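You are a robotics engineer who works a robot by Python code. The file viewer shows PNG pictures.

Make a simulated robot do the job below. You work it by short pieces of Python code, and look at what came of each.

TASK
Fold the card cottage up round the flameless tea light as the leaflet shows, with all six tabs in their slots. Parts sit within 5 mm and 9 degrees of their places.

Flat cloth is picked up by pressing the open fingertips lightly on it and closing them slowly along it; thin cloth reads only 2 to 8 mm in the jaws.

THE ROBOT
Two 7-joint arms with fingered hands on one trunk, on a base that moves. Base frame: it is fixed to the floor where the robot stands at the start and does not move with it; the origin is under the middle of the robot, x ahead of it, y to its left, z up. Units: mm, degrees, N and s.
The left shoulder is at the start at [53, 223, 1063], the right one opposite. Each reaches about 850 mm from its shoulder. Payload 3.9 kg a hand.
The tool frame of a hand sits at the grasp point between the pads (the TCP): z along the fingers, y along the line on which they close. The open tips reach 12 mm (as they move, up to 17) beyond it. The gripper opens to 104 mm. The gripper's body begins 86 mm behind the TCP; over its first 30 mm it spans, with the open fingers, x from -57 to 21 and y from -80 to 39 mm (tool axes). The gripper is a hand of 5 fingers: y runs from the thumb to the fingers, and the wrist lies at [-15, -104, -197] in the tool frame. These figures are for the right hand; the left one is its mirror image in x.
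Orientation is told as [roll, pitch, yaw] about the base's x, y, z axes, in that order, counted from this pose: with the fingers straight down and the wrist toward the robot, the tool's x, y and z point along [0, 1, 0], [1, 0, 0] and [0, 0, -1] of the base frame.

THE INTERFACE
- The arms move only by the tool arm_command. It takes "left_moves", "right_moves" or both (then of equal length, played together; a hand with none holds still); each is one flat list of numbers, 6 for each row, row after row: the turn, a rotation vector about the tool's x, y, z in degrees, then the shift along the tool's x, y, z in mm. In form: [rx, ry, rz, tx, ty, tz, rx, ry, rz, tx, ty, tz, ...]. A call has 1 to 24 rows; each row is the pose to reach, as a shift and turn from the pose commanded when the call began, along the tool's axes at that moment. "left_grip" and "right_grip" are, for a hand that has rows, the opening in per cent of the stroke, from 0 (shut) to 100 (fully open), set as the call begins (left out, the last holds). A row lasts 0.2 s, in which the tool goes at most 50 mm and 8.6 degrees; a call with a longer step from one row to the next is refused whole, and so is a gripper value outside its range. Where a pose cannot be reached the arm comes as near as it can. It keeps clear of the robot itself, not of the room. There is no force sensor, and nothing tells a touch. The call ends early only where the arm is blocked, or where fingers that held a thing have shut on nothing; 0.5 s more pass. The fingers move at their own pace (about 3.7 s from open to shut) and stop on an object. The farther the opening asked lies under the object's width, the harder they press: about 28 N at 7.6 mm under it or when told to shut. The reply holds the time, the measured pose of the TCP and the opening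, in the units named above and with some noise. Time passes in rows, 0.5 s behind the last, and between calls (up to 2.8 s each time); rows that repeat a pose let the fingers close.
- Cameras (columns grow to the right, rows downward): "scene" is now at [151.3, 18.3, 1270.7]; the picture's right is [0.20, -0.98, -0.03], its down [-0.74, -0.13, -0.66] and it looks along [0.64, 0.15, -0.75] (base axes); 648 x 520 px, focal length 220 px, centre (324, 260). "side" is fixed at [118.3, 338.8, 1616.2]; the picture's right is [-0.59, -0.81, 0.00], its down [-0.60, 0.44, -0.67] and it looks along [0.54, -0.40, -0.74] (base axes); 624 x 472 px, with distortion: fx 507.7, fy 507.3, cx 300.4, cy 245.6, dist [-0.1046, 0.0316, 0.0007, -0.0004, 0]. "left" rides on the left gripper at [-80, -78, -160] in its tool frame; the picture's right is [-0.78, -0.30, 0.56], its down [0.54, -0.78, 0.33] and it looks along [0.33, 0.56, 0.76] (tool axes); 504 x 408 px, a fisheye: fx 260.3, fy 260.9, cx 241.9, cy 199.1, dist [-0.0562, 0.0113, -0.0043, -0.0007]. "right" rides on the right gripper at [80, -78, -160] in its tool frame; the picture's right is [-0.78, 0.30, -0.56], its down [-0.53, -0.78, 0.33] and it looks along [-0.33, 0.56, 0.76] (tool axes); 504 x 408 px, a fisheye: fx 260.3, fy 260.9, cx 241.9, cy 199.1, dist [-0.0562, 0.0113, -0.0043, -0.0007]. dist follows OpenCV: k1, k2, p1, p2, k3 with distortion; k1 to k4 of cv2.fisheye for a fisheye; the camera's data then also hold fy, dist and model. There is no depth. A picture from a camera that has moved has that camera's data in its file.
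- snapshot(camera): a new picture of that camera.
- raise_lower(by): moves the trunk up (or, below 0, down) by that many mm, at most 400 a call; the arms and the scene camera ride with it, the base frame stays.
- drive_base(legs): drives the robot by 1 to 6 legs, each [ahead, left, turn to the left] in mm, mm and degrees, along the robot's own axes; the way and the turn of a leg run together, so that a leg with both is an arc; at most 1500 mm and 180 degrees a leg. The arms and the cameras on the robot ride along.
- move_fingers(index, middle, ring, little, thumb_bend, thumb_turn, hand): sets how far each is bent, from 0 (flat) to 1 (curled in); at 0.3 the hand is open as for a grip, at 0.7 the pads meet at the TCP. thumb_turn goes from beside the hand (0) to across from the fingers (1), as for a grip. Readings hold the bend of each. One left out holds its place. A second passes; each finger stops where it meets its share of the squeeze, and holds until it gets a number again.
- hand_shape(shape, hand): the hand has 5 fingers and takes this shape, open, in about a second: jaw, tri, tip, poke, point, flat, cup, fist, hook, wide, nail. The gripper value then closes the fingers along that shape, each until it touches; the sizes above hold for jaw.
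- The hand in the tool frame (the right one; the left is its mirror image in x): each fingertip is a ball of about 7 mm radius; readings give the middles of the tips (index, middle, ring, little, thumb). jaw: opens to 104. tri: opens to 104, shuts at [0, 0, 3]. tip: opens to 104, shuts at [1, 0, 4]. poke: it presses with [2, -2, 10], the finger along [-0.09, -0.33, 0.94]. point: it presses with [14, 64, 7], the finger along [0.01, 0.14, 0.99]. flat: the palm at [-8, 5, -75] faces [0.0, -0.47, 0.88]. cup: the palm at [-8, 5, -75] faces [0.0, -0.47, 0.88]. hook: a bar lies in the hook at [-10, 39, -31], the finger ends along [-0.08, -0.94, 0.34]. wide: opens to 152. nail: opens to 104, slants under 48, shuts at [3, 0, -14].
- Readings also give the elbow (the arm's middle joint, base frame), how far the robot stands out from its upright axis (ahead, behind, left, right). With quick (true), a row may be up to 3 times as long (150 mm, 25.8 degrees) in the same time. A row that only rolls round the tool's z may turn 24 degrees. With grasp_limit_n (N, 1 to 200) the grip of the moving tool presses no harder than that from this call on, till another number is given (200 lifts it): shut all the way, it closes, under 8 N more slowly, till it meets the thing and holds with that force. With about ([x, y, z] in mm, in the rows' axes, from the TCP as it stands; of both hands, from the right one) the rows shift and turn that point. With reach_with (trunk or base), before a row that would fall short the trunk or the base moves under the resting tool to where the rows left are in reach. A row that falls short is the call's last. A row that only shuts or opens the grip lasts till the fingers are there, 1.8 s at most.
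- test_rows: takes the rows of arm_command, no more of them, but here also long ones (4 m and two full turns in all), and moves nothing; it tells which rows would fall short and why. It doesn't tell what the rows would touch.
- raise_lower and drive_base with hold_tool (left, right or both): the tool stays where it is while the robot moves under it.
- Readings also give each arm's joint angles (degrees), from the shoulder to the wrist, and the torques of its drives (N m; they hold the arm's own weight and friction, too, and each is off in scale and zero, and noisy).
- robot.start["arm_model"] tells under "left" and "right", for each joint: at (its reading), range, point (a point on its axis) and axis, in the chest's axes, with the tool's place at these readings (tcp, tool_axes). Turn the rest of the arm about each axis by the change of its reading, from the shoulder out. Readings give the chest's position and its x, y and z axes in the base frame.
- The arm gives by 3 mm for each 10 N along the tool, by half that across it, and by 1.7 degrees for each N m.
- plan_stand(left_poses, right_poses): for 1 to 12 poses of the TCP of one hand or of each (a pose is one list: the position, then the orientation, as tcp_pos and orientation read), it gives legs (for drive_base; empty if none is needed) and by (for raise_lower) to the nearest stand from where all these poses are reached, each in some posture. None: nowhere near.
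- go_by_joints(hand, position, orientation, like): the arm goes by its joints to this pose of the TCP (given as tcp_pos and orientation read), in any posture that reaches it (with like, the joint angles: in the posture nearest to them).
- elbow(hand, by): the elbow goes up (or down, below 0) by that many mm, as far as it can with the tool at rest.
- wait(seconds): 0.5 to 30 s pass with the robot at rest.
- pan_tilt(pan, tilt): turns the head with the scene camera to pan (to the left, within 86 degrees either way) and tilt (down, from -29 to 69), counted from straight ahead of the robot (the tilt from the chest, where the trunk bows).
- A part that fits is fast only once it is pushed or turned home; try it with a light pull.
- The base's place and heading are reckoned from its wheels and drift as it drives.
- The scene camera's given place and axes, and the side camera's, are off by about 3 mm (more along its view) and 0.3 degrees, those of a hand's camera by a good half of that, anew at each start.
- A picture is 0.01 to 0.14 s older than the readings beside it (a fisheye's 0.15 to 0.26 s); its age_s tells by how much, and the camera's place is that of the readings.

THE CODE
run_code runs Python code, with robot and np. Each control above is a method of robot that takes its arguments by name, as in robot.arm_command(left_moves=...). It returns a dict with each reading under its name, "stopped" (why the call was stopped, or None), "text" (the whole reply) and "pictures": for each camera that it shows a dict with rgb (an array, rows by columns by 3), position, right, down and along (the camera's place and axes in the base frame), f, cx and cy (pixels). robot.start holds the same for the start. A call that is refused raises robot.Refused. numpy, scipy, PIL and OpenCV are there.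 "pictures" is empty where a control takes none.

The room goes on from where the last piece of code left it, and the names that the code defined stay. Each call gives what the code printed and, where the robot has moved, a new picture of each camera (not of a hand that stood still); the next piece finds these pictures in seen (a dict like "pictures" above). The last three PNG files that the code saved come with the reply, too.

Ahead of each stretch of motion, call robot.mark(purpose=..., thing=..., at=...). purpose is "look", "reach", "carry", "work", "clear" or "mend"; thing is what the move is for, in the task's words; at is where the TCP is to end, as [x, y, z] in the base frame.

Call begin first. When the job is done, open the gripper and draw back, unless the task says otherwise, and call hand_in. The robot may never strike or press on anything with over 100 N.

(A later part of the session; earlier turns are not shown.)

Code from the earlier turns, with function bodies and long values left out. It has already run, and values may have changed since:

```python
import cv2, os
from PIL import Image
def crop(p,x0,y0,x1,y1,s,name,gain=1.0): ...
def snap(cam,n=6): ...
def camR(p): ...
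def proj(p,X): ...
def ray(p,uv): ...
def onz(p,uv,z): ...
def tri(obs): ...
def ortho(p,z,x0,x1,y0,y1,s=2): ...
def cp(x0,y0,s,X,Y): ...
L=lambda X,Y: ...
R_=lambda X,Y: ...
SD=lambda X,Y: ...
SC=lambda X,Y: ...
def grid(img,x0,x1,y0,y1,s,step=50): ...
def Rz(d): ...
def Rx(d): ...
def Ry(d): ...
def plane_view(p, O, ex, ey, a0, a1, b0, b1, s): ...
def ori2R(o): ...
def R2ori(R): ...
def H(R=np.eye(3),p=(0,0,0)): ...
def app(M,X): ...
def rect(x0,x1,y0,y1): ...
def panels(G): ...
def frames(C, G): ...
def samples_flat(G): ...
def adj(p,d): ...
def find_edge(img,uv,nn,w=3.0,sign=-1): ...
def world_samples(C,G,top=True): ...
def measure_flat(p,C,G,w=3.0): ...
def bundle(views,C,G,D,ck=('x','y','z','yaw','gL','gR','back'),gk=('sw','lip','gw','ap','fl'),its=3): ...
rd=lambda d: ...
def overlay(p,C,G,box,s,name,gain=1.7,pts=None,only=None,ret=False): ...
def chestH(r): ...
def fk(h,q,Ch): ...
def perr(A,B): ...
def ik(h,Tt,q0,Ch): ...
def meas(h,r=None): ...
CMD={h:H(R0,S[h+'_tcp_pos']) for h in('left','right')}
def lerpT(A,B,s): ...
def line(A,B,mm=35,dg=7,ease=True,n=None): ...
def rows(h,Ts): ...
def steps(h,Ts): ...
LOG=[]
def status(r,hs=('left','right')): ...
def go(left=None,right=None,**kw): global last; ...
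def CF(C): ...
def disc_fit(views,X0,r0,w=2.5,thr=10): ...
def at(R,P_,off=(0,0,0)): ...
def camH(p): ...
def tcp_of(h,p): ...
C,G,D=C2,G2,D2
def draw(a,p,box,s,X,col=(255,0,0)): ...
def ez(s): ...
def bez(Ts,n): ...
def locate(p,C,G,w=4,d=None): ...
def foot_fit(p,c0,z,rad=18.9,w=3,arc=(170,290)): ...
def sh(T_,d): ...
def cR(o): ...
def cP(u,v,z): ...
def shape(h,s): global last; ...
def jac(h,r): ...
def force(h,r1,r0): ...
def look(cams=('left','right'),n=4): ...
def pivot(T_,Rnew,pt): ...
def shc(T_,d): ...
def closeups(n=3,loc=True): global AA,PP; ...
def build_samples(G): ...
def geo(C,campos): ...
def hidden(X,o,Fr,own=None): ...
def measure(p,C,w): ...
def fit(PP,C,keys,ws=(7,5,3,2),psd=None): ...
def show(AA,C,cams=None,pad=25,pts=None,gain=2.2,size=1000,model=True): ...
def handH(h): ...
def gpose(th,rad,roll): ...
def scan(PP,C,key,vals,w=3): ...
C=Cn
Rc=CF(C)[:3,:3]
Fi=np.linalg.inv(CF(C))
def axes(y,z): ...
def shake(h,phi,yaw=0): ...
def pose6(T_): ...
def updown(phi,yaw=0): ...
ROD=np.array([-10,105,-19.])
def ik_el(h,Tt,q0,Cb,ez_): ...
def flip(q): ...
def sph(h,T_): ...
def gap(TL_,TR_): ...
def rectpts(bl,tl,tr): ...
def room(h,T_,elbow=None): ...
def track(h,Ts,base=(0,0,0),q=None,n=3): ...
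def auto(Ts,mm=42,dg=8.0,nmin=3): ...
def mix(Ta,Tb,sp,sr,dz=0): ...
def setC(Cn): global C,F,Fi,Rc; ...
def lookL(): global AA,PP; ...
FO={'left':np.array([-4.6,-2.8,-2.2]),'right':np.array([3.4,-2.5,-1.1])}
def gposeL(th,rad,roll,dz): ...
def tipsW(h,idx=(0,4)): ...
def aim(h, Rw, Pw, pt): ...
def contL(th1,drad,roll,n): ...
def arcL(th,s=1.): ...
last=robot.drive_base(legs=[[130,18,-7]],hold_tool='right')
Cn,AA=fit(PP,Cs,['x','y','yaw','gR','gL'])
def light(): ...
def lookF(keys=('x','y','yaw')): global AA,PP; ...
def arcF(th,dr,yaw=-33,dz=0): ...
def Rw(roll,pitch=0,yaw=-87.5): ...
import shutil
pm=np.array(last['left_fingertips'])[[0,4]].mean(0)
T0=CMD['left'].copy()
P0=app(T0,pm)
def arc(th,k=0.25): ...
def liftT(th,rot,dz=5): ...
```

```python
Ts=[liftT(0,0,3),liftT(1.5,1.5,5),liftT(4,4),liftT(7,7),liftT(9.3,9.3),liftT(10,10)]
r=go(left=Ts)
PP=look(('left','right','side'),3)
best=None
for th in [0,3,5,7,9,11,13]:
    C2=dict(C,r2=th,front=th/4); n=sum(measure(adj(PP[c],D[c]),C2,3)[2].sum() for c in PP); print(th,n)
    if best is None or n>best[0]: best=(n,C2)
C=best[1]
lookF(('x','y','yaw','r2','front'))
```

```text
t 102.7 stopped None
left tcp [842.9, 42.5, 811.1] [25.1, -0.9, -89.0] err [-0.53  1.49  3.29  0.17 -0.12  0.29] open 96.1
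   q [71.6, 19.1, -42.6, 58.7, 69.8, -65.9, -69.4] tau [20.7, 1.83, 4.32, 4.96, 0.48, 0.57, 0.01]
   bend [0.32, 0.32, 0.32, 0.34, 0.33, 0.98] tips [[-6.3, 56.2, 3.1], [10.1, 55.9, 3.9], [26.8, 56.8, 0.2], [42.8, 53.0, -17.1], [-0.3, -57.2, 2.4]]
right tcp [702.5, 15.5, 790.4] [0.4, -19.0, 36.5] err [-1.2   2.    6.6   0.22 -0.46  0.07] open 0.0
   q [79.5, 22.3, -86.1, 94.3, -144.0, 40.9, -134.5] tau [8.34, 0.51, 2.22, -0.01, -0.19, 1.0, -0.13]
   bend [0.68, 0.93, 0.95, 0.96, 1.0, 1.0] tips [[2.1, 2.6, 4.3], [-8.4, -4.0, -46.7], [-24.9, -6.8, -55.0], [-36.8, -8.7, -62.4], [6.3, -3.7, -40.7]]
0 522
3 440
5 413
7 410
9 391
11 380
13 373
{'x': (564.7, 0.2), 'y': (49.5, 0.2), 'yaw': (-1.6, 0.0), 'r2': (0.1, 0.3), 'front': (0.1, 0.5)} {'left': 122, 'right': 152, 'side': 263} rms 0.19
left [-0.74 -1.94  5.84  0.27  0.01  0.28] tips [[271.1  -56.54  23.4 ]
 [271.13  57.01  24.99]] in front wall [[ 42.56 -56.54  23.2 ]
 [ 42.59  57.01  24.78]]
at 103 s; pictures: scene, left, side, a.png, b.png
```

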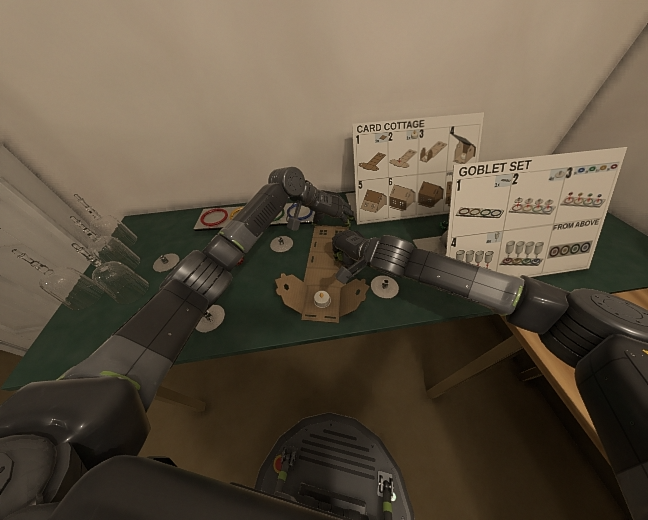

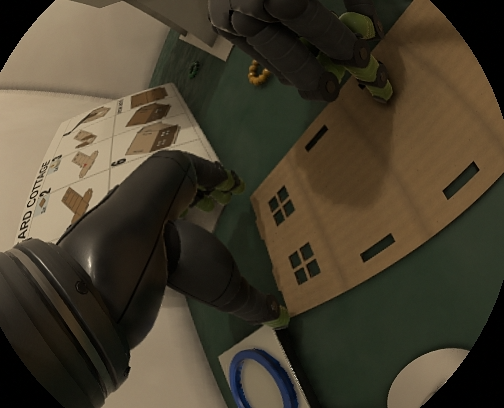

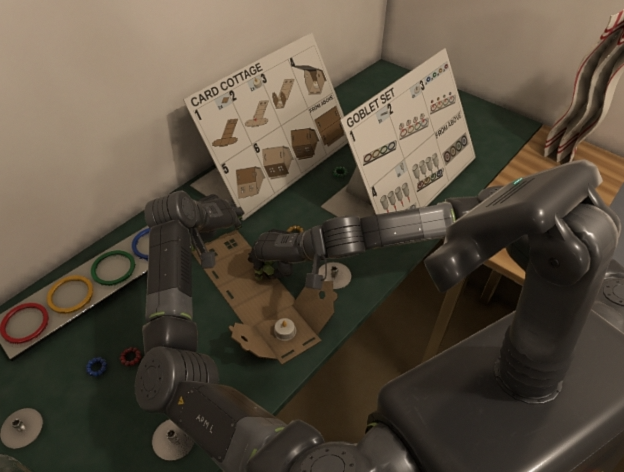

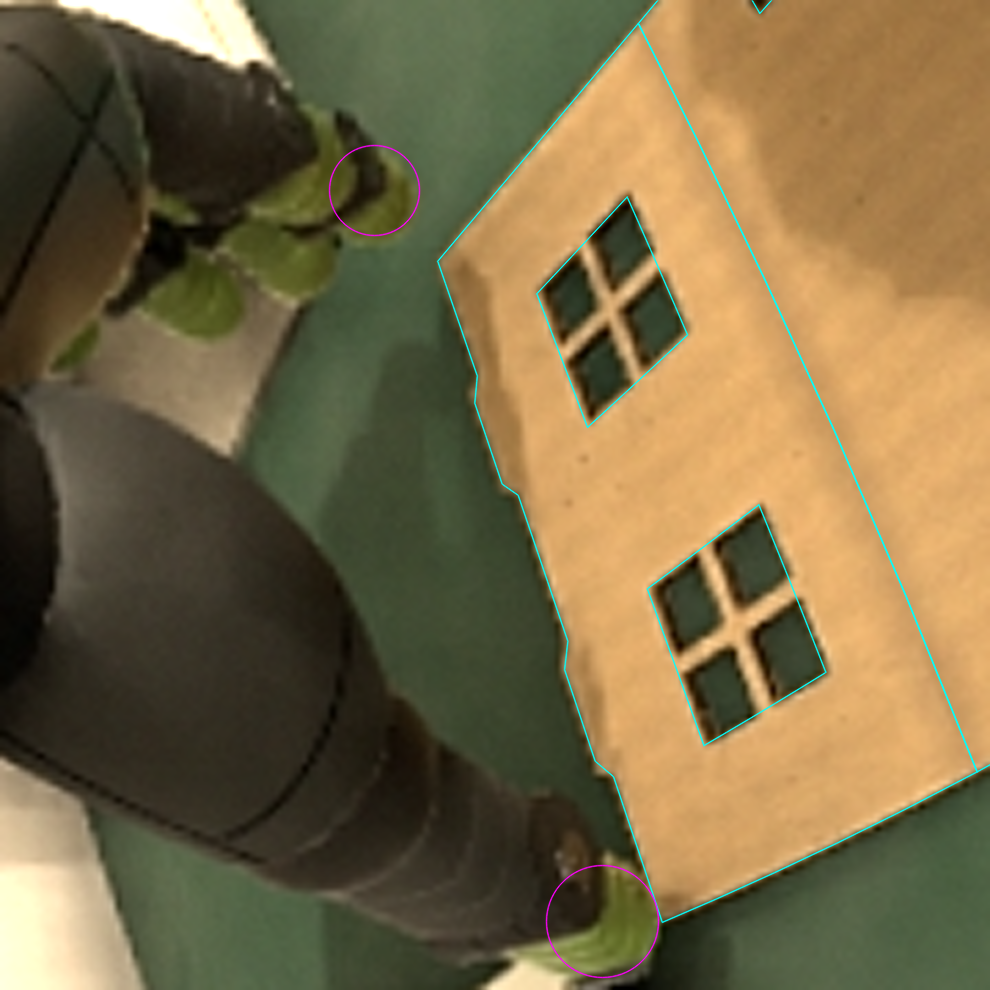

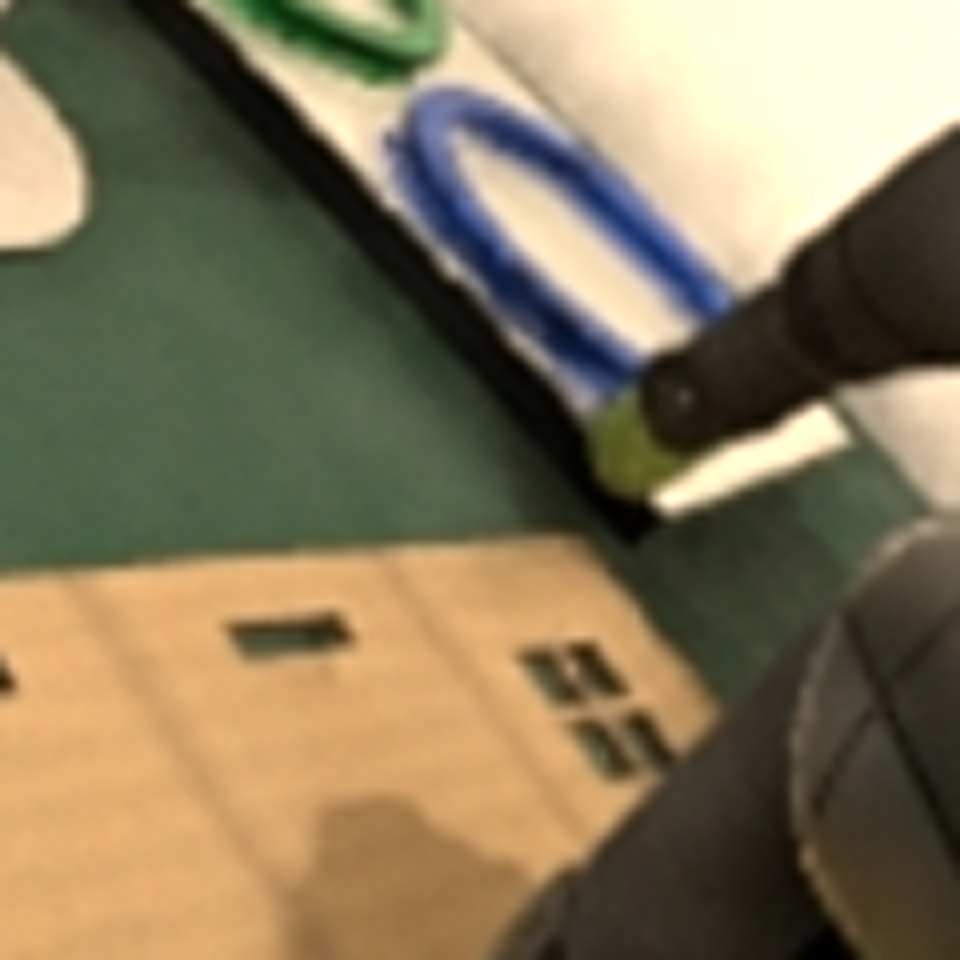

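```python
def Lg(phi,yaw=0): return Rc@Rz(yaw)@Ry(-(90-phi))@ori2R([0,0,-90])
RODR=np.array([10.,105,-19])
for phi,yaw in [(15,0),(25,0),(15,-15)]:
    print('phi',phi,'yaw',yaw)
    track('left',[H(Lg(55,yaw),cP(150,0,120)),H(Lg(40,yaw),cP(30,0,130)),H(Lg(phi+10,yaw),cP(-60,0,110)),H(Lg(phi,yaw),cP(-50,0,42)),H(Lg(phi,yaw),cP(0,0,42))])
TL=H(Lg(15),cP(0,0,42))
for yw in (60,75,90):
    print('R yaw',yw)
    Ts=[at(cR([0,0,yw]),cP(110,-75,9),RODR),at(cR([0,0,yw]),cP(110,-40,9),RODR),at(cR([0,-10,yw]),cP(90,-10,40),RODR),at(cR([0,-15,yw]),cP(55,-10,60),RODR),at(cR([0,-10,yw]),cP(25,0,92),RODR)]
    track('right',Ts); print([gap(TL,T_) for T_ in Ts])
```

```text
phi 15 yaw 0
left [ 67.  36. -44. 106.  65. -71. -43.] 0.0 elbow [470. 375. 932.] wrist [ 617.  153. 1076.] room (68, 22)
left [ 58.  46. -46. 140.  43. -70. -25.] 0.0 elbow [425. 426. 918.] wrist [ 456.  157. 1054.] room (100, 22)
left [ 114.   57. -138.  144.  -33.  -39.   45.] 70.6 elbow [ 428.  467. 1099.] wrist [416. 201. 955.] room (205, 17)
left [  78.   46. -127.  144.  -46.  -76.   22.] 12.5 elbow [455. 421. 969.] wrist [334. 160. 876.] room (107, 20)
left [  67.   54. -103.  141.  -33.  -59.   12.] 0.0 elbow [415. 455. 950.] wrist [381. 159. 893.] room (102, 20)
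phi 25 yaw 0
left [ 67.  36. -44. 106.  65. -71. -43.] 0.0 elbow [470. 375. 932.] wrist [ 617.  153. 1076.] room (68, 22)
left [ 58.  46. -46. 140.  43. -70. -25.] 0.0 elbow [425. 426. 918.] wrist [ 456.  157. 1054.] room (100, 22)
left [ 147.   34. -147.  144.    9.  -31.   56.] 56.1 elbow [ 427.  371. 1260.] wrist [ 432.  152. 1051.] room (206, 17)
left [  89.   46. -132.  144.  -36.  -70.   32.] 26.9 elbow [ 471.  417. 1011.] wrist [357. 162. 892.] room (132, 20)
left [  85.   53. -114.  143.  -18.  -59.   20.] 0.0 elbow [ 445.  447. 1005.] wrist [395. 159. 925.] room (125, 19)
phi 15 yaw -15
left [ 68.  37. -43.  99.  80. -71. -64.] 0.0 elbow [471. 378. 937.] wrist [ 648.  174. 1076.] room (73, 22)
left [ 53.  50. -39. 135.  64. -60. -48.] 0.0 elbow [404. 447. 919.] wrist [ 489.  189. 1054.] room (117, 21)
left [ 118.   67. -135.  144.  -29.  -17.   37.] 42.7 elbow [ 382.  502. 1095.] wrist [427. 226. 977.] room (187, 3)
left [  78.   63. -120.  144.  -48.  -42.   23.] 2.0 elbow [394. 488. 997.] wrist [367. 205. 891.] room (124, 18)
left [ 66.  64. -98. 137. -37. -30.  15.] 0.0 elbow [378. 492. 975.] wrist [416. 203. 893.] room (96, 18)
R yaw 60
right [ 117.   31. -132.  104.  -90.   18. -172.] 13.7 elbow [ 410. -409. 1140.] wrist [ 566. -211.  971.] room (5, 16)
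right [ 112.   29. -125.  101.  -90.   23. -172.] 7.6 elbow [ 424. -397. 1121.] wrist [ 575. -180.  972.] room (-4, 12)
right [ 113.   30. -127.  106. -105.   12. -157.] 0.0 elbow [ 420. -401. 1124.] wrist [ 551. -178.  965.] room (22, 12)
right [ 106.   38. -119.  115. -127.   17. -142.] 0.0 elbow [ 397. -438. 1089.] wrist [ 511. -187.  964.] room (43, 15)
right [ 114.   37. -117.  122. -117.   26. -143.] 0.0 elbow [ 394. -434. 1125.] wrist [ 487. -166. 1017.] room (84, 15)
[(126, 13, 8), (99, 13, 8), (66, 13, 8), (46, 14, 8), (29, 14, 16)]
R yaw 75
right [ 124.   22. -147.  103.  -95.    2. -172.] 47.8 elbow [ 422. -367. 1180.] wrist [ 568. -215.  962.] room (6, 3)
right [ 124.   17. -147.  101.  -90.    0. -172.] 43.5 elbow [ 435. -337. 1185.] wrist [ 574. -186.  962.] room (16, 3)
right [ 122.   16. -147.   92. -151.  -22. -109.] 0.0 elbow [ 440. -334. 1175.] wrist [ 611. -197.  965.] room (1, 12)
right [ 123.   23. -144.  102. -145.  -17. -120.] 0.0 elbow [ 424. -370. 1172.] wrist [ 572. -207.  964.] room (19, 12)
right [ 134.   19. -147.  110. -143.  -15. -113.] 0.0 elbow [ 405. -347. 1231.] wrist [ 546. -186. 1017.] room (71, 12)
[(145, 13, 8), (120, 13, 8), (88, 13, 8), (65, 14, 8), (43, 14, 16)]
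R yaw 90
right [ 114.   18. -147.   71. -164.  -44. -112.] 35.3 elbow [ 448. -348. 1132.] wrist [ 675. -266.  948.] room (-41, 3)
right [ 115.   13. -147.   72. -164.  -41. -108.] 28.8 elbow [ 456. -323. 1138.] wrist [ 677. -227.  954.] room (-23, 3)
right [ 117.   11. -147.   74. -162.  -43. -107.] 0.0 elbow [ 458. -308. 1150.] wrist [ 673. -201.  965.] room (-11, 3)
right [ 120.   16. -146.   85. -156.  -39. -114.] 0.0 elbow [ 445. -335. 1162.] wrist [ 637. -211.  964.] room (6, 12)
right [ 130.   15. -147.   95. -159.  -34. -107.] 0.0 elbow [ 424. -328. 1214.] wrist [ 608. -189. 1017.] room (51, 12)
[(161, 13, 8), (138, 13, 8), (108, 13, 8), (83, 14, 8), (56, 14, 16)]
at 103 s; pictures: none, as the robot has not moved
```

```python
def rectify(p,T_,x0,name,yr=(-120,120),zr=(-150,30),s=4,gain=2.4):
    ys=np.arange(yr[0],yr[1],1/s); zs=np.arange(zr[0],zr[1],1/s); Y,Z=np.meshgrid(ys,zs)
    uv=proj(p,app(T_,np.c_[np.full(Y.size,x0),Y.ravel(),Z.ravel()])).reshape(Y.shape+(2,)).astype(np.float32)
    a=np.clip(cv2.remap(p['rgb'].astype(np.float32),uv[...,0],uv[...,1],cv2.INTER_CUBIC)*gain,0,255).astype(np.uint8)
    for y in range(yr[0],yr[1],20):
        cv2.line(a,((y-yr[0])*s,0),((y-yr[0])*s,a.shape[0]),(0,200,255),1); cv2.putText(a,str(y),((y-yr[0])*s+2,12),0,.45,(255,0,0),1)
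    for z in range(-140,zr[1],20):
        cv2.line(a,(0,(z-zr[0])*s),(a.shape[1],(z-zr[0])*s),(0,200,255),1); cv2.putText(a,str(z),(2,(z-zr[0])*s-2),0,.45,(255,0,0),1)
    Image.fromarray(a).save(name)
    print(name,'camera in tool',app(np.linalg.inv(T_),np.array(p['position'])))
Th=handH('left')@H(np.eye(3),FO['left'])
rectify(AA['right'],Th,0,'a.png'); rectify(AA['left'],Th,-2,'b.png'); 
ps=snap('scene',6); rectify(ps,meas('left'),-2,'c.png')
```

```text
a.png camera in tool [-213.47   34.45 -217.66]
b.png camera in tool [ -75.7  -76.3 -158.3]
c.png camera in tool [-314.41   31.5  -653.44]
at 103 s; pictures: a.png, b.png, c.png
```

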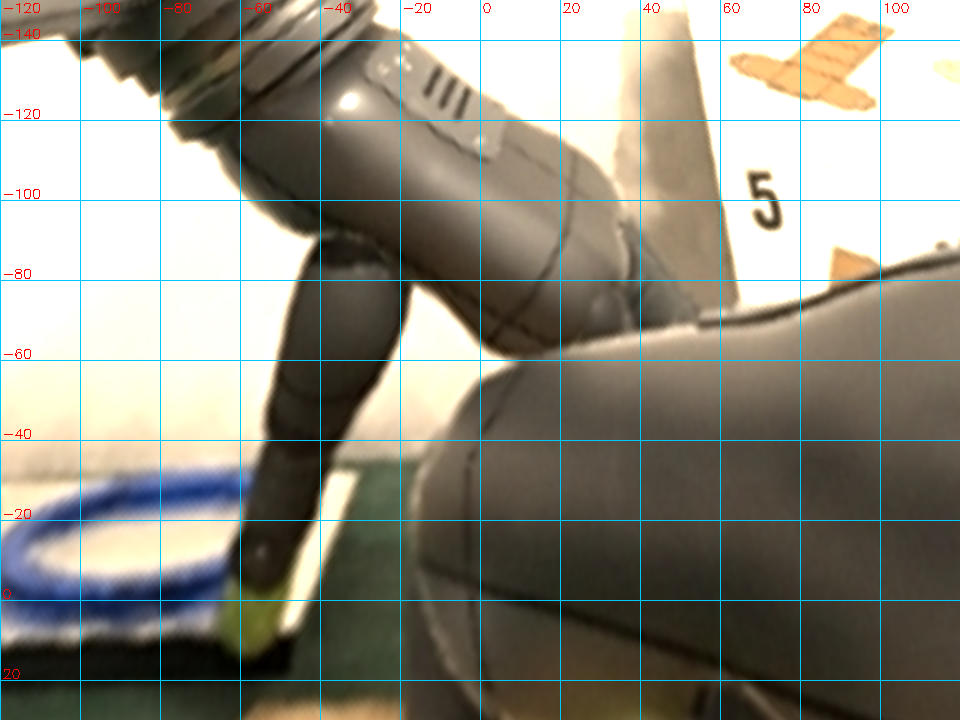

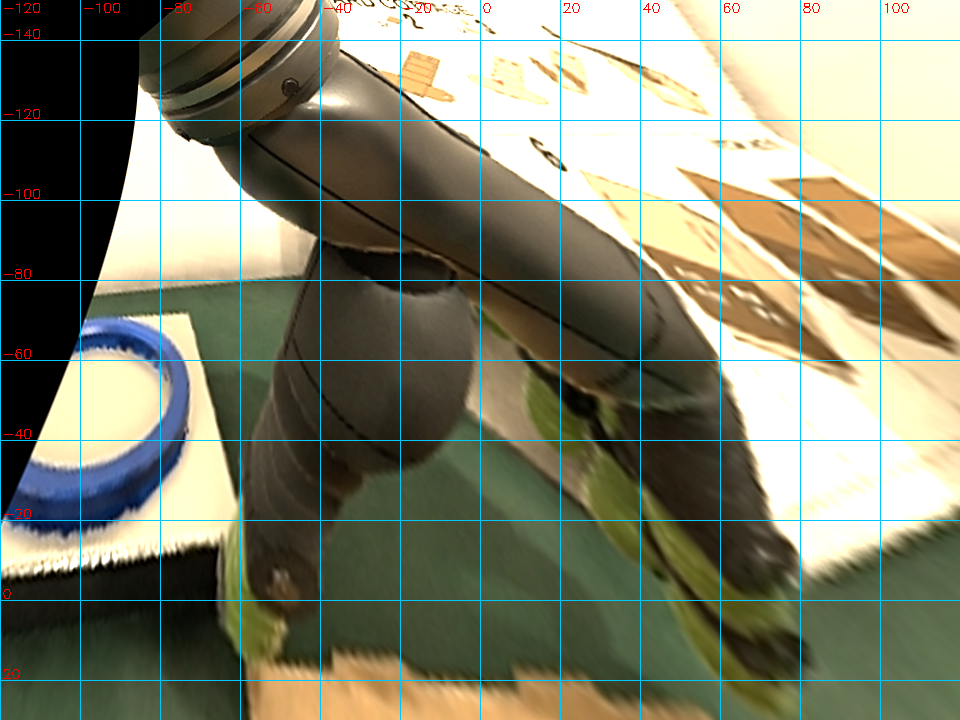

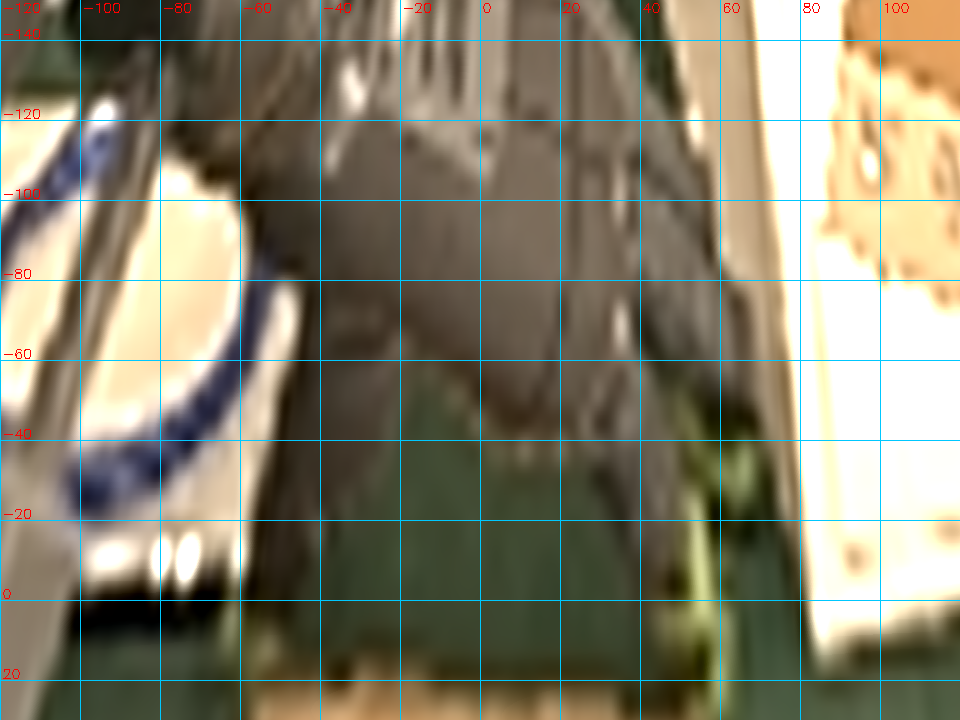

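```python
Ch=chestH(last)
def cardpts(Cc):
    Fr=frames(Cc,G); out=[]
    for k,(o,fl,hs) in panels(G).items():
        q=np.array(o+o[:1],float); q=np.concatenate([np.linspace(q[i],q[i+1],8) for i in range(len(o))]); q=np.vstack([q,(q+q.mean(0))/2])
        out.append(app(Fr[k],np.c_[q,np.zeros(len(q))]))
    return np.concatenate(out)
def cardgap(h,T_,Cc=None):
    a,ra=sph(h,T_); X=cardpts(Cc or C); d=np.linalg.norm(a[:,None]-X[None],axis=2)-ra[:,None]; i=np.unravel_index(d.argmin(),d.shape); return int(d.min()),int(i[0])
TLpre=at(cR([0,0,-80]),cP(112,95,25),ROD)
qL=track('left',[mix(meas('left'),TLpre,.5,.5,40),TLpre]); pL=fk('left',qL,Ch)[1]
def armgap(T_):
    a,ra=sph('right',T_); b=np.linspace(pL[3],pL[5],8); return int((np.linalg.norm(a[:,None]-b[None],axis=2)-ra[:,None]-60).min())
def flip(Ts,Te):
    q0,e=ik('right',Ts,np.array(last['right_joint angles']),Ch); q1,e1=ik('right',Te,np.array([50,19,-95,134,-31,-73,-13.]),Ch); print(q0.round(),q1.round(),round(e,1),round(e1,1))
    for s in np.linspace(0,1,13):
        T_,pts=fk('right',q0+(q1-q0)*s,Ch)[:2]; p=T_[:3,3]; d=Te[:3,3]-Ts[:3,3]; t=np.clip((p-Ts[:3,3])@d/(d@d),0,1)
        print(round(s,2),'tcp',p.round(),'dev',int(np.linalg.norm(p-Ts[:3,3]-t*d)),'wrist',pts[5].round(),'elbow',pts[3].round(),'cam',app(T_,[85,-88,-173]).round(),'card',cardgap('right',T_),'L',gap(TLpre,T_)[0],armgap(T_),'room',room('right',T_,pts[3]))
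    return q0,q1
q0,q1=flip(H(cR([0,-40,10]),cP(60,-30,130)),H(Rc@updown(15),cP(-90,-14,70)))
```

```text
left [ 69.  39. -44.  79.  84. -77. -56.] 0.0 elbow [468. 389. 945.] wrist [ 721.  249. 1036.] room (50, 17)
left [ 60.  58. -47.  87. 100. -76. -56.] 0.0 elbow [397. 472. 956.] wrist [673. 352. 989.] room (48, 15)
[ 118.    7. -119.  123. -164.   87.  -58.] [ 47.  20. -91. 141. -28. -76. -18.] 0.0 0.0
0.0 tcp [624.  18. 916.] dev 0 wrist [ 421.  -27. 1000.] elbow [ 461. -281. 1160.] cam [435.  76. 992.] card (76, 12) L 190 261 room (155, 12)
0.08 tcp [558.  47. 837.] dev 51 wrist [409. -27. 986.] elbow [ 468. -288. 1128.] cam [412.  77. 987.] card (37, 15) L 173 263 room (120, 15)
0.17 tcp [470.  79. 792.] dev 75 wrist [396. -27. 975.] elbow [ 472. -294. 1096.] cam [397.  76. 991.] card (10, 14) L 198 275 room (159, 10)
0.25 tcp [380. 110. 789.] dev 136 wrist [384. -27. 965.] elbow [ 472. -300. 1063.] cam [392.  72. 997.] card (66, 9) L 241 282 room (196, 22)
0.33 tcp [305. 138. 822.] dev 199 wrist [371. -28. 957.] elbow [ 469. -305. 1031.] cam [397.  64. 998.] card (128, 3) L 260 287 room (184, 22)
0.42 tcp [259. 159. 882.] dev 247 wrist [359. -30. 949.] elbow [ 463. -310.  999.] cam [407.  53. 991.] card (133, 3) L 263 277 room (174, 22)
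0.5 tcp [252. 170. 949.] dev 275 wrist [347. -32. 943.] elbow [ 453. -315.  968.] cam [416.  39. 974.] card (140, 3) L 268 261 room (168, 22)
0.58 tcp [ 279.  171. 1006.] dev 280 wrist [335. -35. 938.] elbow [ 441. -319.  938.] cam [420.  25. 946.] card (134, 0) L 279 252 room (165, 22)
0.67 tcp [ 331.  160. 1037.] dev 261 wrist [324. -38. 934.] elbow [ 425. -323.  909.] cam [414.  10. 912.] card (112, 0) L 261 244 room (165, 22)
0.75 tcp [ 393.  140. 1033.] dev 220 wrist [313. -42. 930.] elbow [ 407. -326.  883.] cam [395.  -4. 877.] card (108, 0) L 228 238 room (169, 22)
0.83 tcp [446. 112. 995.] dev 159 wrist [303. -46. 926.] elbow [ 386. -330.  858.] cam [364. -16. 848.] card (129, 0) L 211 239 room (180, 22)
0.92 tcp [476.  77. 931.] dev 81 wrist [292. -51. 924.] elbow [ 363. -332.  836.] cam [324. -28. 827.] card (114, 17) L 220 255 room (197, 22)
1.0 tcp [474.  38. 856.] dev 0 wrist [282. -56. 921.] elbow [ 338. -335.  817.] cam [281. -39. 818.] card (67, 17) L 240 291 room (202, 17)
at 103 s; pictures: none, as the robot has not moved
```

```python
q0,q1=flip(H(cR([0,-19,45]),cP(120,-20,110)),H(Rc@updown(20),cP(-80,-14,70)))
q0,q1=flip(H(cR([0,-30,60]),cP(120,-20,110)),H(Rc@updown(50,-30),cP(0,-14,150)))
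```

```text
[  99.   24.  -93.   99. -124.   39. -138.] [ 51.  20. -88. 141. -19. -78. -17.] 0.0 0.0
0.0 tcp [684.  26. 896.] dev 0 wrist [ 576.  -97. 1048.] elbow [ 445. -370. 1065.] cam [ 524.   -8. 1030.] card (87, 12) L 171 244 room (142, 12)
0.08 tcp [618.  84. 892.] dev 54 wrist [ 557.  -86. 1023.] elbow [ 446. -368. 1043.] cam [ 502.   -1. 1048.] card (67, 17) L 126 206 room (155, 5)
0.17 tcp [557. 126. 910.] dev 100 wrist [ 535.  -77. 1001.] elbow [ 445. -366. 1021.] cam [ 494.   -5. 1064.] card (49, 17) L 121 184 room (144, 3)
0.25 tcp [510. 151. 943.] dev 141 wrist [513. -69. 982.] elbow [ 442. -363. 1000.] cam [ 497.  -17. 1071.] card (55, 15) L 138 178 room (139, 3)
0.33 tcp [480. 161. 983.] dev 176 wrist [489. -62. 966.] elbow [ 438. -361.  978.] cam [ 508.  -33. 1065.] card (57, 3) L 143 178 room (141, 3)
0.42 tcp [ 471.  157. 1020.] dev 202 wrist [464. -57. 953.] elbow [ 432. -358.  957.] cam [ 519.  -48. 1042.] card (58, 3) L 150 183 room (149, 3)
0.5 tcp [ 478.  143. 1044.] dev 214 wrist [439. -53. 943.] elbow [ 425. -355.  936.] cam [ 523.  -60. 1005.] card (66, 3) L 162 193 room (163, 3)
0.58 tcp [ 495.  125. 1051.] dev 209 wrist [414. -50. 936.] elbow [ 416. -352.  916.] cam [515. -65. 959.] card (78, 0) L 172 203 room (158, 0)
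0.67 tcp [ 515.  104. 1037.] dev 185 wrist [389. -48. 932.] elbow [ 406. -349.  897.] cam [490. -65. 912.] card (48, 0) L 181 213 room (140, 0)
0.75 tcp [ 529.   85. 1005.] dev 147 wrist [365. -48. 930.] elbow [ 394. -346.  878.] cam [451. -60. 872.] card (57, 0) L 190 223 room (155, 0)
0.83 tcp [530.  67. 960.] dev 99 wrist [342. -50. 930.] elbow [ 382. -342.  861.] cam [400. -53. 844.] card (94, 0) L 202 238 room (187, 22)
0.92 tcp [516.  52. 908.] dev 47 wrist [320. -52. 933.] elbow [ 367. -338.  844.] cam [344. -45. 832.] card (87, 12) L 210 258 room (195, 22)
1.0 tcp [484.  38. 856.] dev 0 wrist [299. -57. 937.] elbow [ 352. -334.  828.] cam [288. -40. 835.] card (63, 17) L 232 286 room (195, 17)
[ 112.   24. -118.   96. -128.    1. -130.] [  89.    6.  -76.  121.   35. -100.   22.] 0.0 0.0
0.0 tcp [684.  26. 896.] dev 0 wrist [ 598. -143. 1014.] elbow [ 436. -373. 1126.] cam [ 526.  -68. 1001.] card (82, 12) L 174 253 room (93, 3)
0.08 tcp [633.  87. 939.] dev 61 wrist [ 585. -118. 1015.] elbow [ 442. -365. 1118.] cam [ 519.  -49. 1055.] card (97, 3) L 137 202 room (118, 3)
0.17 tcp [ 596.  126. 1000.] dev 115 wrist [ 570.  -96. 1017.] elbow [ 448. -357. 1109.] cam [ 528.  -49. 1100.] card (91, 3) L 155 170 room (143, 3)
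0.25 tcp [ 578.  143. 1066.] dev 169 wrist [ 555.  -75. 1020.] elbow [ 453. -349. 1100.] cam [ 550.  -60. 1123.] card (91, 3) L 160 166 room (155, 3)
0.33 tcp [ 582.  140. 1124.] dev 215 wrist [ 539.  -56. 1025.] elbow [ 458. -341. 1090.] cam [ 576.  -72. 1121.] card (96, 3) L 165 171 room (168, 3)
0.42 tcp [ 602.  123. 1162.] dev 245 wrist [ 522.  -40. 1030.] elbow [ 462. -332. 1081.] cam [ 594.  -78. 1096.] card (106, 3) L 178 184 room (184, 3)
0.5 tcp [ 630.  100. 1175.] dev 256 wrist [ 506.  -25. 1037.] elbow [ 465. -324. 1071.] cam [ 596.  -73. 1057.] card (120, 3) L 191 197 room (191, 0)
0.58 tcp [ 658.   77. 1161.] dev 246 wrist [ 489.  -13. 1046.] elbow [ 468. -315. 1061.] cam [ 579.  -57. 1017.] card (126, 0) L 198 205 room (189, 0)
0.67 tcp [ 674.   60. 1125.] dev 216 wrist [ 472.   -4. 1055.] elbow [ 470. -307. 1051.] cam [544. -32. 985.] card (98, 0) L 199 205 room (177, 0)
0.75 tcp [ 674.   50. 1076.] dev 168 wrist [ 456.    3. 1064.] elbow [ 472. -298. 1041.] cam [499.  -4. 970.] card (103, 0) L 194 201 room (185, 22)
0.83 tcp [ 654.   44. 1022.] dev 111 wrist [ 440.    8. 1075.] elbow [ 473. -290. 1031.] cam [450.  22. 972.] card (135, 0) L 193 200 room (178, 22)
0.92 tcp [616.  41. 973.] dev 52 wrist [ 425.   11. 1085.] elbow [ 474. -281. 1021.] cam [405.  43. 989.] card (137, 12) L 181 208 room (171, 22)
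1.0 tcp [564.  35. 936.] dev 0 wrist [ 411.   11. 1096.] elbow [ 474. -273. 1011.] cam [ 369.   58. 1013.] card (110, 17) L 188 226 room (165, 22)
at 103 s; pictures: none, as the robot has not moved
```

```python
Te=H(Rc@updown(18),cP(-62,-4,78)); q1,e1=ik('right',Te,np.array([50,19,-95,134,-31,-73,-13.]),Ch); print(q1.round(),e1)
res=[]
for rl in(-15,0,15):
  for pt in (0,-19,-35):
    for yw in (25,38,50):
      for P_ in [(130,-27,90),(130,10,110),(90,0,130)]:
        Ts=H(cR([rl,pt,yw]),cP(*P_)); q0,e=ik('right',Ts,np.array(last['right_joint angles']),Ch)
        if e>.5: continue
        dv=[];cg=[];ps_=[]
        for s in np.linspace(0,1,11):
            T_=fk('right',q0+(q1-q0)*s,Ch)[0]; p=T_[:3,3]; d=Te[:3,3]-Ts[:3,3]; t=np.clip((p-Ts[:3,3])@d/(d@d),0,1); dv.append(np.linalg.norm(p-Ts[:3,3]-t*d)); cg.append(cardgap('right',T_)[0]); ps_.append(p)
        res.append((int(max(dv)),min(cg),int(np.linalg.norm(np.diff(ps_,axis=0),axis=1).sum()),rl,pt,yw,P_))
for x in sorted(res)[:25]: print(x)
tb={}
for r_,c_ in LOG:
    for h in('left','right'):
        if r_[h+'_shape'] in('jaw','wide','tri','tip'): tb[(h,r_[h+'_shape'],r_[h+'_bend'][0],r_[h+'_bend'][4],r_[h+'_bend'][5])]=(r_[h+'_fingertips'][0],r_[h+'_fingertips'][4],r_[h+'_opening'])
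for k in sorted(tb): print(k,tb[k])
```

```text
[ 53.  18. -87. 138. -18. -76. -17.] 0.0018400921048801967
(181, 42, 479, 15, -35, 50, (90, 0, 130))
(187, 30, 510, 15, -19, 38, (130, -27, 90))
(189, 34, 549, 0, -19, 50, (130, -27, 90))
(193, 37, 484, 15, -19, 50, (90, 0, 130))
(197, 31, 541, 15, -35, 38, (130, -27, 90))
(200, 29, 531, 15, -19, 38, (130, 10, 110))
(201, 34, 574, 0, -35, 50, (130, -27, 90))
(205, 34, 565, 0, -19, 50, (130, 10, 110))
(206, 20, 538, 15, 0, 38, (130, -27, 90))
(208, 28, 577, 0, 0, 50, (130, -27, 90))
(210, 25, 574, 15, 0, 25, (130, -27, 90))
(210, 36, 616, 15, -19, 25, (130, -27, 90))
(210, 40, 643, 0, -19, 38, (130, -27, 90))
(211, 37, 566, 15, -35, 38, (130, 10, 110))
(213, 26, 613, 0, 0, 38, (130, -27, 90))
(214, 24, 546, 15, 0, 38, (130, 10, 110))
(214, 41, 595, 0, -35, 50, (130, 10, 110))
(215, 13, 664, -15, 0, 50, (130, -27, 90))
(215, 30, 691, -15, -19, 50, (130, -27, 90))
(215, 42, 557, 15, -19, 38, (90, 0, 130))
(216, 33, 533, 15, 0, 50, (90, 0, 130))
(219, 17, 656, 0, 0, 25, (130, -27, 90))
(220, 35, 552, 15, 0, 38, (90, 0, 130))
(221, 32, 584, 0, 0, 50, (130, 10, 110))
(221, 48, 592, 0, -19, 50, (90, 0, 130))
('left', 'jaw', 0.48, 0.48, 1.0) ([-5.8, 35.3, 4.3], [0.5, -36.5, 2.9], 56.5)
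('left', 'jaw', 0.5, 0.51, 1.0) ([-5.6, 34.8, 4.1], [-0.1, -34.9, 3.1], 51.4)
('left', 'jaw', 0.59, 0.57, 1.0) ([-5.6, 21.5, 4.4], [-0.3, -23.7, 1.9], 31.8)
('left', 'jaw', 0.59, 0.58, 1.0) ([-5.6, 21.5, 4.4], [-1.0, -23.8, 3.1], 29.5)
('left', 'jaw', 0.6, 0.58, 1.0) ([-5.6, 21.5, 4.4], [-1.7, -22.8, 3.3], 29.8)
('left', 'tip', 0.42, 0.42, 1.0) ([0.7, 41.7, 4.7], [0.4, -43.0, 2.6], 73.1)
('left', 'tip', 0.43, 0.43, 1.0) ([0.4, 43.0, 4.4], [-0.3, -43.5, 3.2], 69.9)
('left', 'tip', 0.48, 0.48, 1.0) ([-0.7, 35.0, 4.4], [1.1, -36.4, 2.2], 56.2)
('left', 'tip', 0.48, 0.49, 1.0) ([-0.7, 35.0, 4.4], [-0.3, -35.2, 2.8], 55.0)
('left', 'wide', 0.25, 0.0, 1.0) ([-5.6, 69.1, -4.2], [0.4, -70.1, -4.4], 124.3)
('left', 'wide', 0.29, 0.34, 0.97) ([-5.6, 60.6, 2.4], [-0.2, -62.4, 0.1], 105.0)
('left', 'wide', 0.29, 0.37, 0.98) ([-5.6, 60.6, 2.4], [-0.3, -61.9, -0.3], 108.3)
('left', 'wide', 0.32, 0.33, 0.98) ([-6.3, 56.2, 3.1], [-0.3, -57.2, 2.4], 96.1)
('right', 'jaw', 0.3, 0.3, 0.97) ([5.2, 57.9, 3.3], [0.8, -59.3, 1.5], 103.7)
at 103 s; pictures: none, as the robot has not moved
```

```python
TLpre=at(cR([0,-5,-72]),cP(128,92,62),ROD)
TRup=H(cR([5,-22,48]),cP(125,-25,98))
pl=auto([CMD['left'],mix(CMD['left'],TLpre,.15,.2,55),mix(CMD['left'],TLpre,.7,.8,50),TLpre],mm=38)
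pr=bez([CMD['right'],sh(CMD['right'],[0,0,40]),TRup],len(pl))
print(len(pl),[(gap(a,b)[0],room('left',a)[0]) for a,b in zip(pl,pr)])
track('left',pl[2::3])
print([app(Fi,app(a,[0,-57,3])).round() for a in pl])
print(robot.test_rows(left_moves=rows('left',pl),right_moves=rows('right',pr))['text'])
```

```text
12 [(60, 63), (59, 78), (59, 99), (61, 84), (66, 70), (80, 57), (100, 45), (119, 49), (137, 54), (152, 56), (163, 60), (166, 62)]
left [ 72.  26. -44.  66.  75. -70. -62.] 0.0 elbow [500. 320. 942.] wrist [ 756.  180. 1024.] room (61, 22)
left [ 69.  41. -44.  81.  86. -74. -50.] 0.0 elbow [464. 399. 949.] wrist [ 715.  257. 1041.] room (57, 17)
left [ 62.  56. -44.  89.  98. -72. -47.] 0.0 elbow [408. 464. 958.] wrist [ 673.  332. 1024.] room (54, 14)
left [ 58.  61. -44.  91. 102. -70. -48.] 0.0 elbow [383. 485. 963.] wrist [ 656.  360. 1007.] room (62, 14)
[array([272.,  62.,  27.]), array([263.,  71.,  37.]), array([248.,  86.,  47.]), array([228., 106.,  55.]), array([204., 130.,  59.]), array([179., 155.,  60.]), array([154., 180.,  56.]), array([131., 203.,  50.]), array([113., 222.,  42.]), array([ 99., 236.,  34.]), array([ 91., 244.,  28.]), array([ 88., 247.,  26.])]
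every row is in reach
left fingertips at the last pose, as now bent (base frame): [[685.0, 184.0, 824.0], [701.0, 189.0, 823.0], [717.0, 193.0, 827.0], [730.0, 203.0, 844.0], [658.0, 294.0, 816.0]]
right fingertips at the last pose, as now bent (base frame): [[689.0, 26.0, 880.0], [683.0, -3.0, 924.0], [691.0, -18.0, 929.0], [697.0, -30.0, 934.0], [673.0, 10.0, 920.0]]
at 103 s; pictures: scene, side
```

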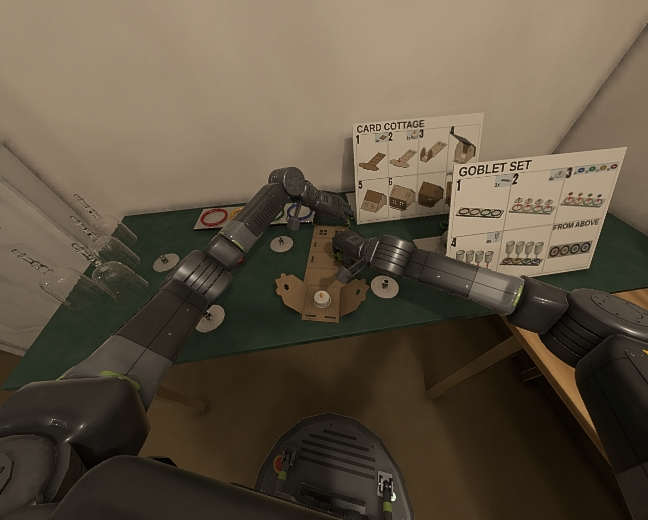

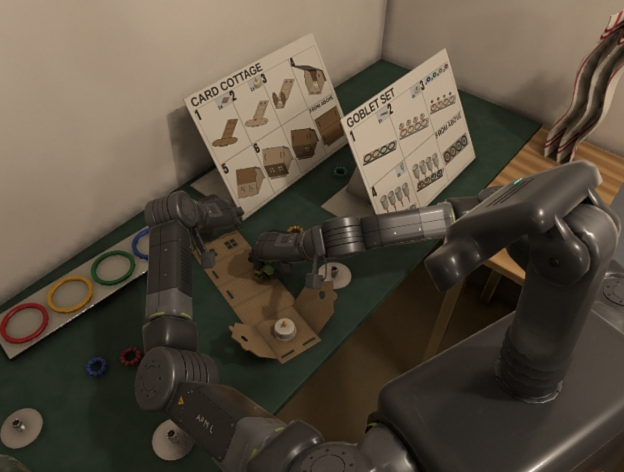

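```python
robot.mark(purpose="reach",thing="back wall and roof of the card cottage",at=[float(x) for x in TLpre[:3,3]])
r=go(left=pl,right=pr,grasp_limit_n=200)
shape('left','flat')
```

```text
t 105.6 stopped None
left tcp [675.5, 241.6, 819.7] [0.1, -4.6, -73.4] err [-0.18  2.12  0.21  0.41  0.02  0.19] open 96.1
   q [48.0, 53.0, -24.1, 92.1, 91.6, -81.1, -46.2] tau [13.92, 7.14, 5.56, 2.98, 0.63, 0.58, -0.11]
   bend [0.32, 0.32, 0.32, 0.33, 0.33, 0.98] tips [[-6.3, 56.2, 3.1], [10.1, 55.9, 3.9], [26.8, 56.8, 0.2], [42.5, 55.1, -17.9], [-0.3, -57.2, 2.4]]
right tcp [687.3, 22.6, 883.0] [4.9, -21.9, 46.4] err [-1.64  1.57 -0.57 -0.14  0.   -0.05] open 0.0
   q [91.0, 26.6, -86.3, 96.7, -115.0, 33.7, -153.5] tau [13.78, -1.03, 6.6, 0.42, -0.39, -0.78, 0.13]
   bend [0.71, 0.93, 0.95, 0.96, 1.0, 1.0] tips [[1.7, 0.9, 2.8], [-8.4, -4.0, -46.7], [-24.9, -6.8, -55.0], [-36.8, -8.7, -62.4], [6.3, -3.7, -40.7]]
t 106.5 stopped None
left tcp [675.6, 241.4, 819.7] [0.1, -4.6, -73.4] err [-0.08  1.92  0.21  0.41  0.02  0.19] open 0.1
   q [48.0, 53.0, -24.1, 92.1, 91.5, -81.1, -46.2] tau [14.25, 7.22, 5.91, 2.96, 0.78, 0.68, -0.06]
   bend [0.04, 0.02, 0.04, 0.06, 0.33, 0.19] tips [[-11.3, 90.4, -17.1], [11.0, 102.7, -16.1], [32.0, 93.9, -19.9], [53.6, 71.8, -33.0], [-46.3, 53.0, -45.2]]
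at 106 s; pictures: scene, right, left, side
```

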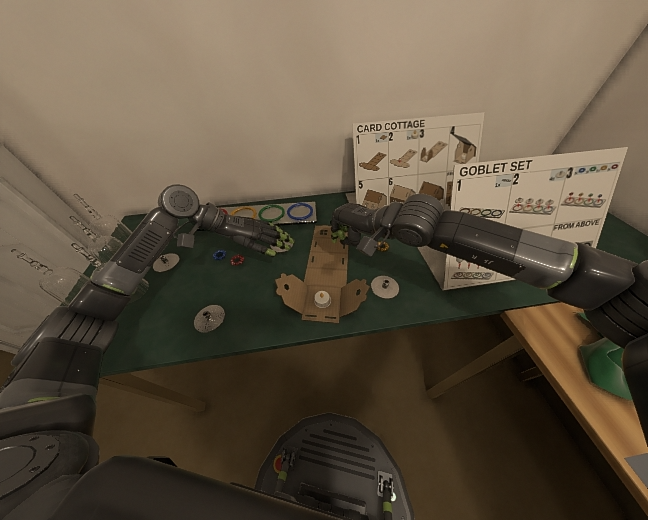

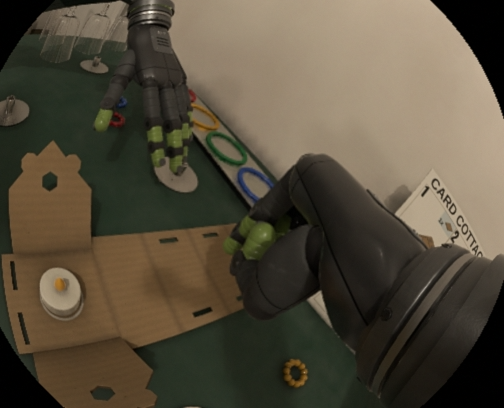

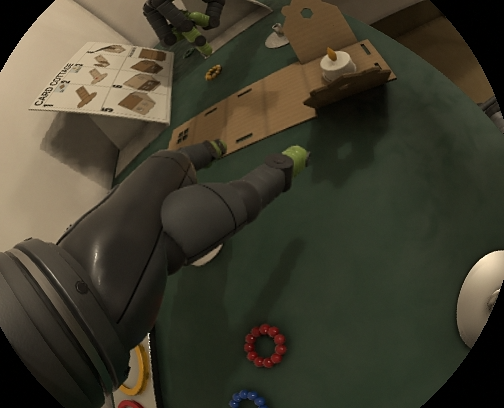

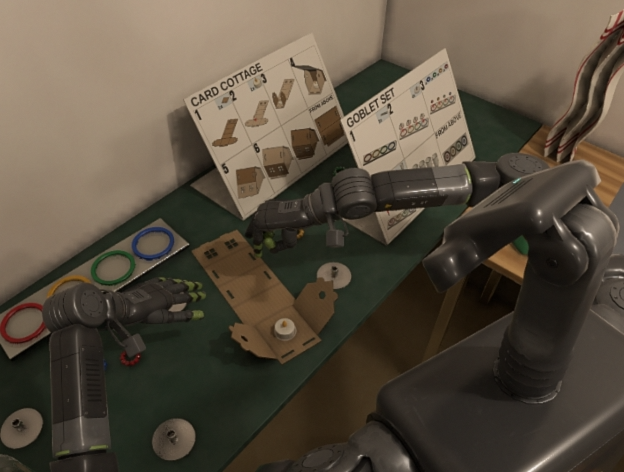

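```python
Ch=chestH(last)
def Rg(phi,roll=0,yaw=0): return Rc@Rz(yaw)@Rx(roll)@updown(phi)
Te=H(Rg(16,-4),cP(-64,-10,74)); q1,e1=ik('right',Te,np.array([50,19,-95,134,-31,-73,-13.]),Ch); print(q1.round(),e1)
print('middle, thumb tips',app(Fi,app(Te,np.array([[-11,105,-19],[0,-84,-13]]))))
q0=np.array(last['right_joint angles']); LT=app(meas('left'),np.array(last['left_fingertips'])); Ts=meas('right')
for s in np.linspace(0,1,13):
    T_,pts=fk('right',q0+(q1-q0)*s,Ch)[:2]; p=T_[:3,3]; d=Te[:3,3]-Ts[:3,3]; t=np.clip((p-Ts[:3,3])@d/(d@d),0,1); a,ra=sph('right',T_)
    print(round(s,2),'tcp',p.round(),'dev',int(np.linalg.norm(p-Ts[:3,3]-t*d)),'elbow',pts[3].round(),'card',cardgap('right',T_),'L',gap(meas('left'),T_)[0],int((np.linalg.norm(a[:,None]-LT[None],axis=2)-ra[:,None]-8).min()),'room',room('right',T_,pts[3]))
```

```text
[ 53.  18. -88. 138. -19. -78. -20.] 0.0019460427712810872
middle, thumb tips [[-76.32  96.23  82.42]
 [-78.82 -93.17  83.41]]
0.0 tcp [686.  21. 884.] dev 2 elbow [ 435. -384. 1023.] card (77, 12) L 168 118 room (112, 3)
0.08 tcp [630.  76. 895.] dev 51 elbow [ 435. -380. 1006.] card (77, 17) L 126 91 room (129, 3)
0.17 tcp [581. 115. 921.] dev 97 elbow [ 433. -376.  989.] card (62, 3) L 115 87 room (122, 3)
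0.25 tcp [543. 138. 957.] dev 136 elbow [ 430. -372.  972.] card (48, 3) L 121 93 room (119, 3)
0.33 tcp [520. 146. 994.] dev 169 elbow [ 427. -368.  956.] card (44, 3) L 138 115 room (122, 3)
0.42 tcp [ 512.  141. 1025.] dev 192 elbow [ 422. -363.  939.] card (44, 3) L 141 137 room (132, 3)
0.5 tcp [ 517.  129. 1043.] dev 201 elbow [ 417. -359.  923.] card (52, 3) L 146 151 room (147, 3)
0.58 tcp [ 530.  112. 1045.] dev 195 elbow [ 410. -354.  907.] card (66, 3) L 155 155 room (148, 0)
0.67 tcp [ 543.   94. 1030.] dev 173 elbow [ 403. -349.  892.] card (46, 0) L 164 154 room (129, 0)
0.75 tcp [551.  78. 998.] dev 138 elbow [ 394. -344.  877.] card (47, 0) L 175 152 room (141, 0)
0.83 tcp [548.  64. 956.] dev 94 elbow [ 385. -339.  862.] card (80, 0) L 182 149 room (181, 0)
0.92 tcp [532.  52. 908.] dev 46 elbow [ 375. -334.  848.] card (79, 16) L 194 158 room (189, 22)
1.0 tcp [500.  41. 860.] dev 0 elbow [ 364. -329.  835.] card (63, 17) L 218 180 room (189, 17)
at 106 s; pictures: none, as the robot has not moved
```

```python
robot.mark(purpose="reach",thing="both gables of the card cottage",at=[float(x) for x in cP(-18,-10,30)])
last=robot.go_by_joints(hand='right',position=[float(x) for x in Te[:3,3]],orientation=[float(x) for x in R2ori(Te[:3,:3])],like=[float(x) for x in q1])
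print(perr(meas('right'),Te))
for h in('left','right'): CMD[h]=meas(h)
status(last); print(last['chest position'],last['right_elbow'])
def fingers(h,**kw):
    global last
    last=robot.move_fingers(hand=h,**kw); LOG.append(({k:v for k,v in last.items() if k!='pictures'},{x:CMD[x].copy() for x in CMD})); status(last,(h,)); return last
if not last['stopped'] and np.abs(perr(meas('right'),Te)).max()<8:
    shape('right','wide')
    fingers('right',index=1.0,middle=0.0,ring=1.0,little=1.0)
```

```text
[-0.93 -0.06 -0.67 -0.1   0.12  0.17]
t 109.7 stopped None
left tcp [675.6, 241.3, 819.5] [0.1, -4.6, -73.4] err [0. 0. 0. 0. 0. 0.] open 0.1
   q [48.7, 53.5, -25.4, 91.9, 92.2, -80.3, -46.3] tau [14.43, 7.97, 6.0, 3.27, 0.74, 0.56, -0.06]
   bend [0.01, 0.0, 0.01, 0.0, 0.7, 0.0] tips [[-11.5, 94.3, -20.5], [10.2, 105.4, -19.1], [31.1, 96.7, -24.0], [54.8, 75.2, -36.8], [-40.3, 56.4, -46.7]]
right tcp [499.5, 41.2, 858.9] [-74.0, 4.1, 87.0] err [0. 0. 0. 0. 0. 0.] open 0.0
   q [57.9, 18.4, -92.3, 138.6, -18.3, -79.4, -15.4] tau [7.54, -2.31, 4.36, 3.3, -0.97, 0.63, 0.12]
   bend [0.71, 0.93, 0.95, 0.96, 1.0, 1.0] tips [[1.7, 0.9, 2.8], [-8.4, -4.0, -46.7], [-24.9, -6.8, -55.0], [-36.8, -8.7, -62.4], [6.3, -3.7, -40.7]]
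[144.2, 9.6, 1068.5] [381.9, -332.6, 853.4]
t 110.6 stopped None
right tcp [499.7, 41.5, 859.2] [-74.1, 4.1, 87.0] err [ 0.2   0.3   0.3  -0.01 -0.1   0.01] open 145.7
   q [58.0, 18.4, -92.3, 138.6, -18.3, -79.4, -15.6] tau [7.24, -2.26, 3.94, 3.45, -1.06, 0.69, 0.23]
   bend [0.16, 0.17, 0.16, 0.11, 0.0, 1.0] tips [[4.6, 81.6, -12.9], [-11.5, 80.7, -12.3], [-27.9, 79.8, -14.4], [-46.2, 70.4, -29.5], [0.2, -78.9, -10.6]]
t 111.9 stopped None
right tcp [499.7, 41.3, 859.2] [-74.1, 4.1, 87.0] err [ 0.2   0.1   0.3  -0.01 -0.1   0.01] open 103.3
   q [57.9, 18.4, -92.3, 138.6, -18.3, -79.4, -15.6] tau [7.13, -2.09, 4.18, 3.15, -1.05, 0.55, 0.2]
   bend [0.51, 0.09, 0.54, 0.53, 0.0, 1.0] tips [[11.3, 32.4, 3.4], [-10.7, 93.3, -11.0], [-30.1, 28.5, -3.1], [-48.7, 27.8, -8.7], [-0.3, -84.0, -15.0]]
at 112 s; pictures: scene, right, side
```

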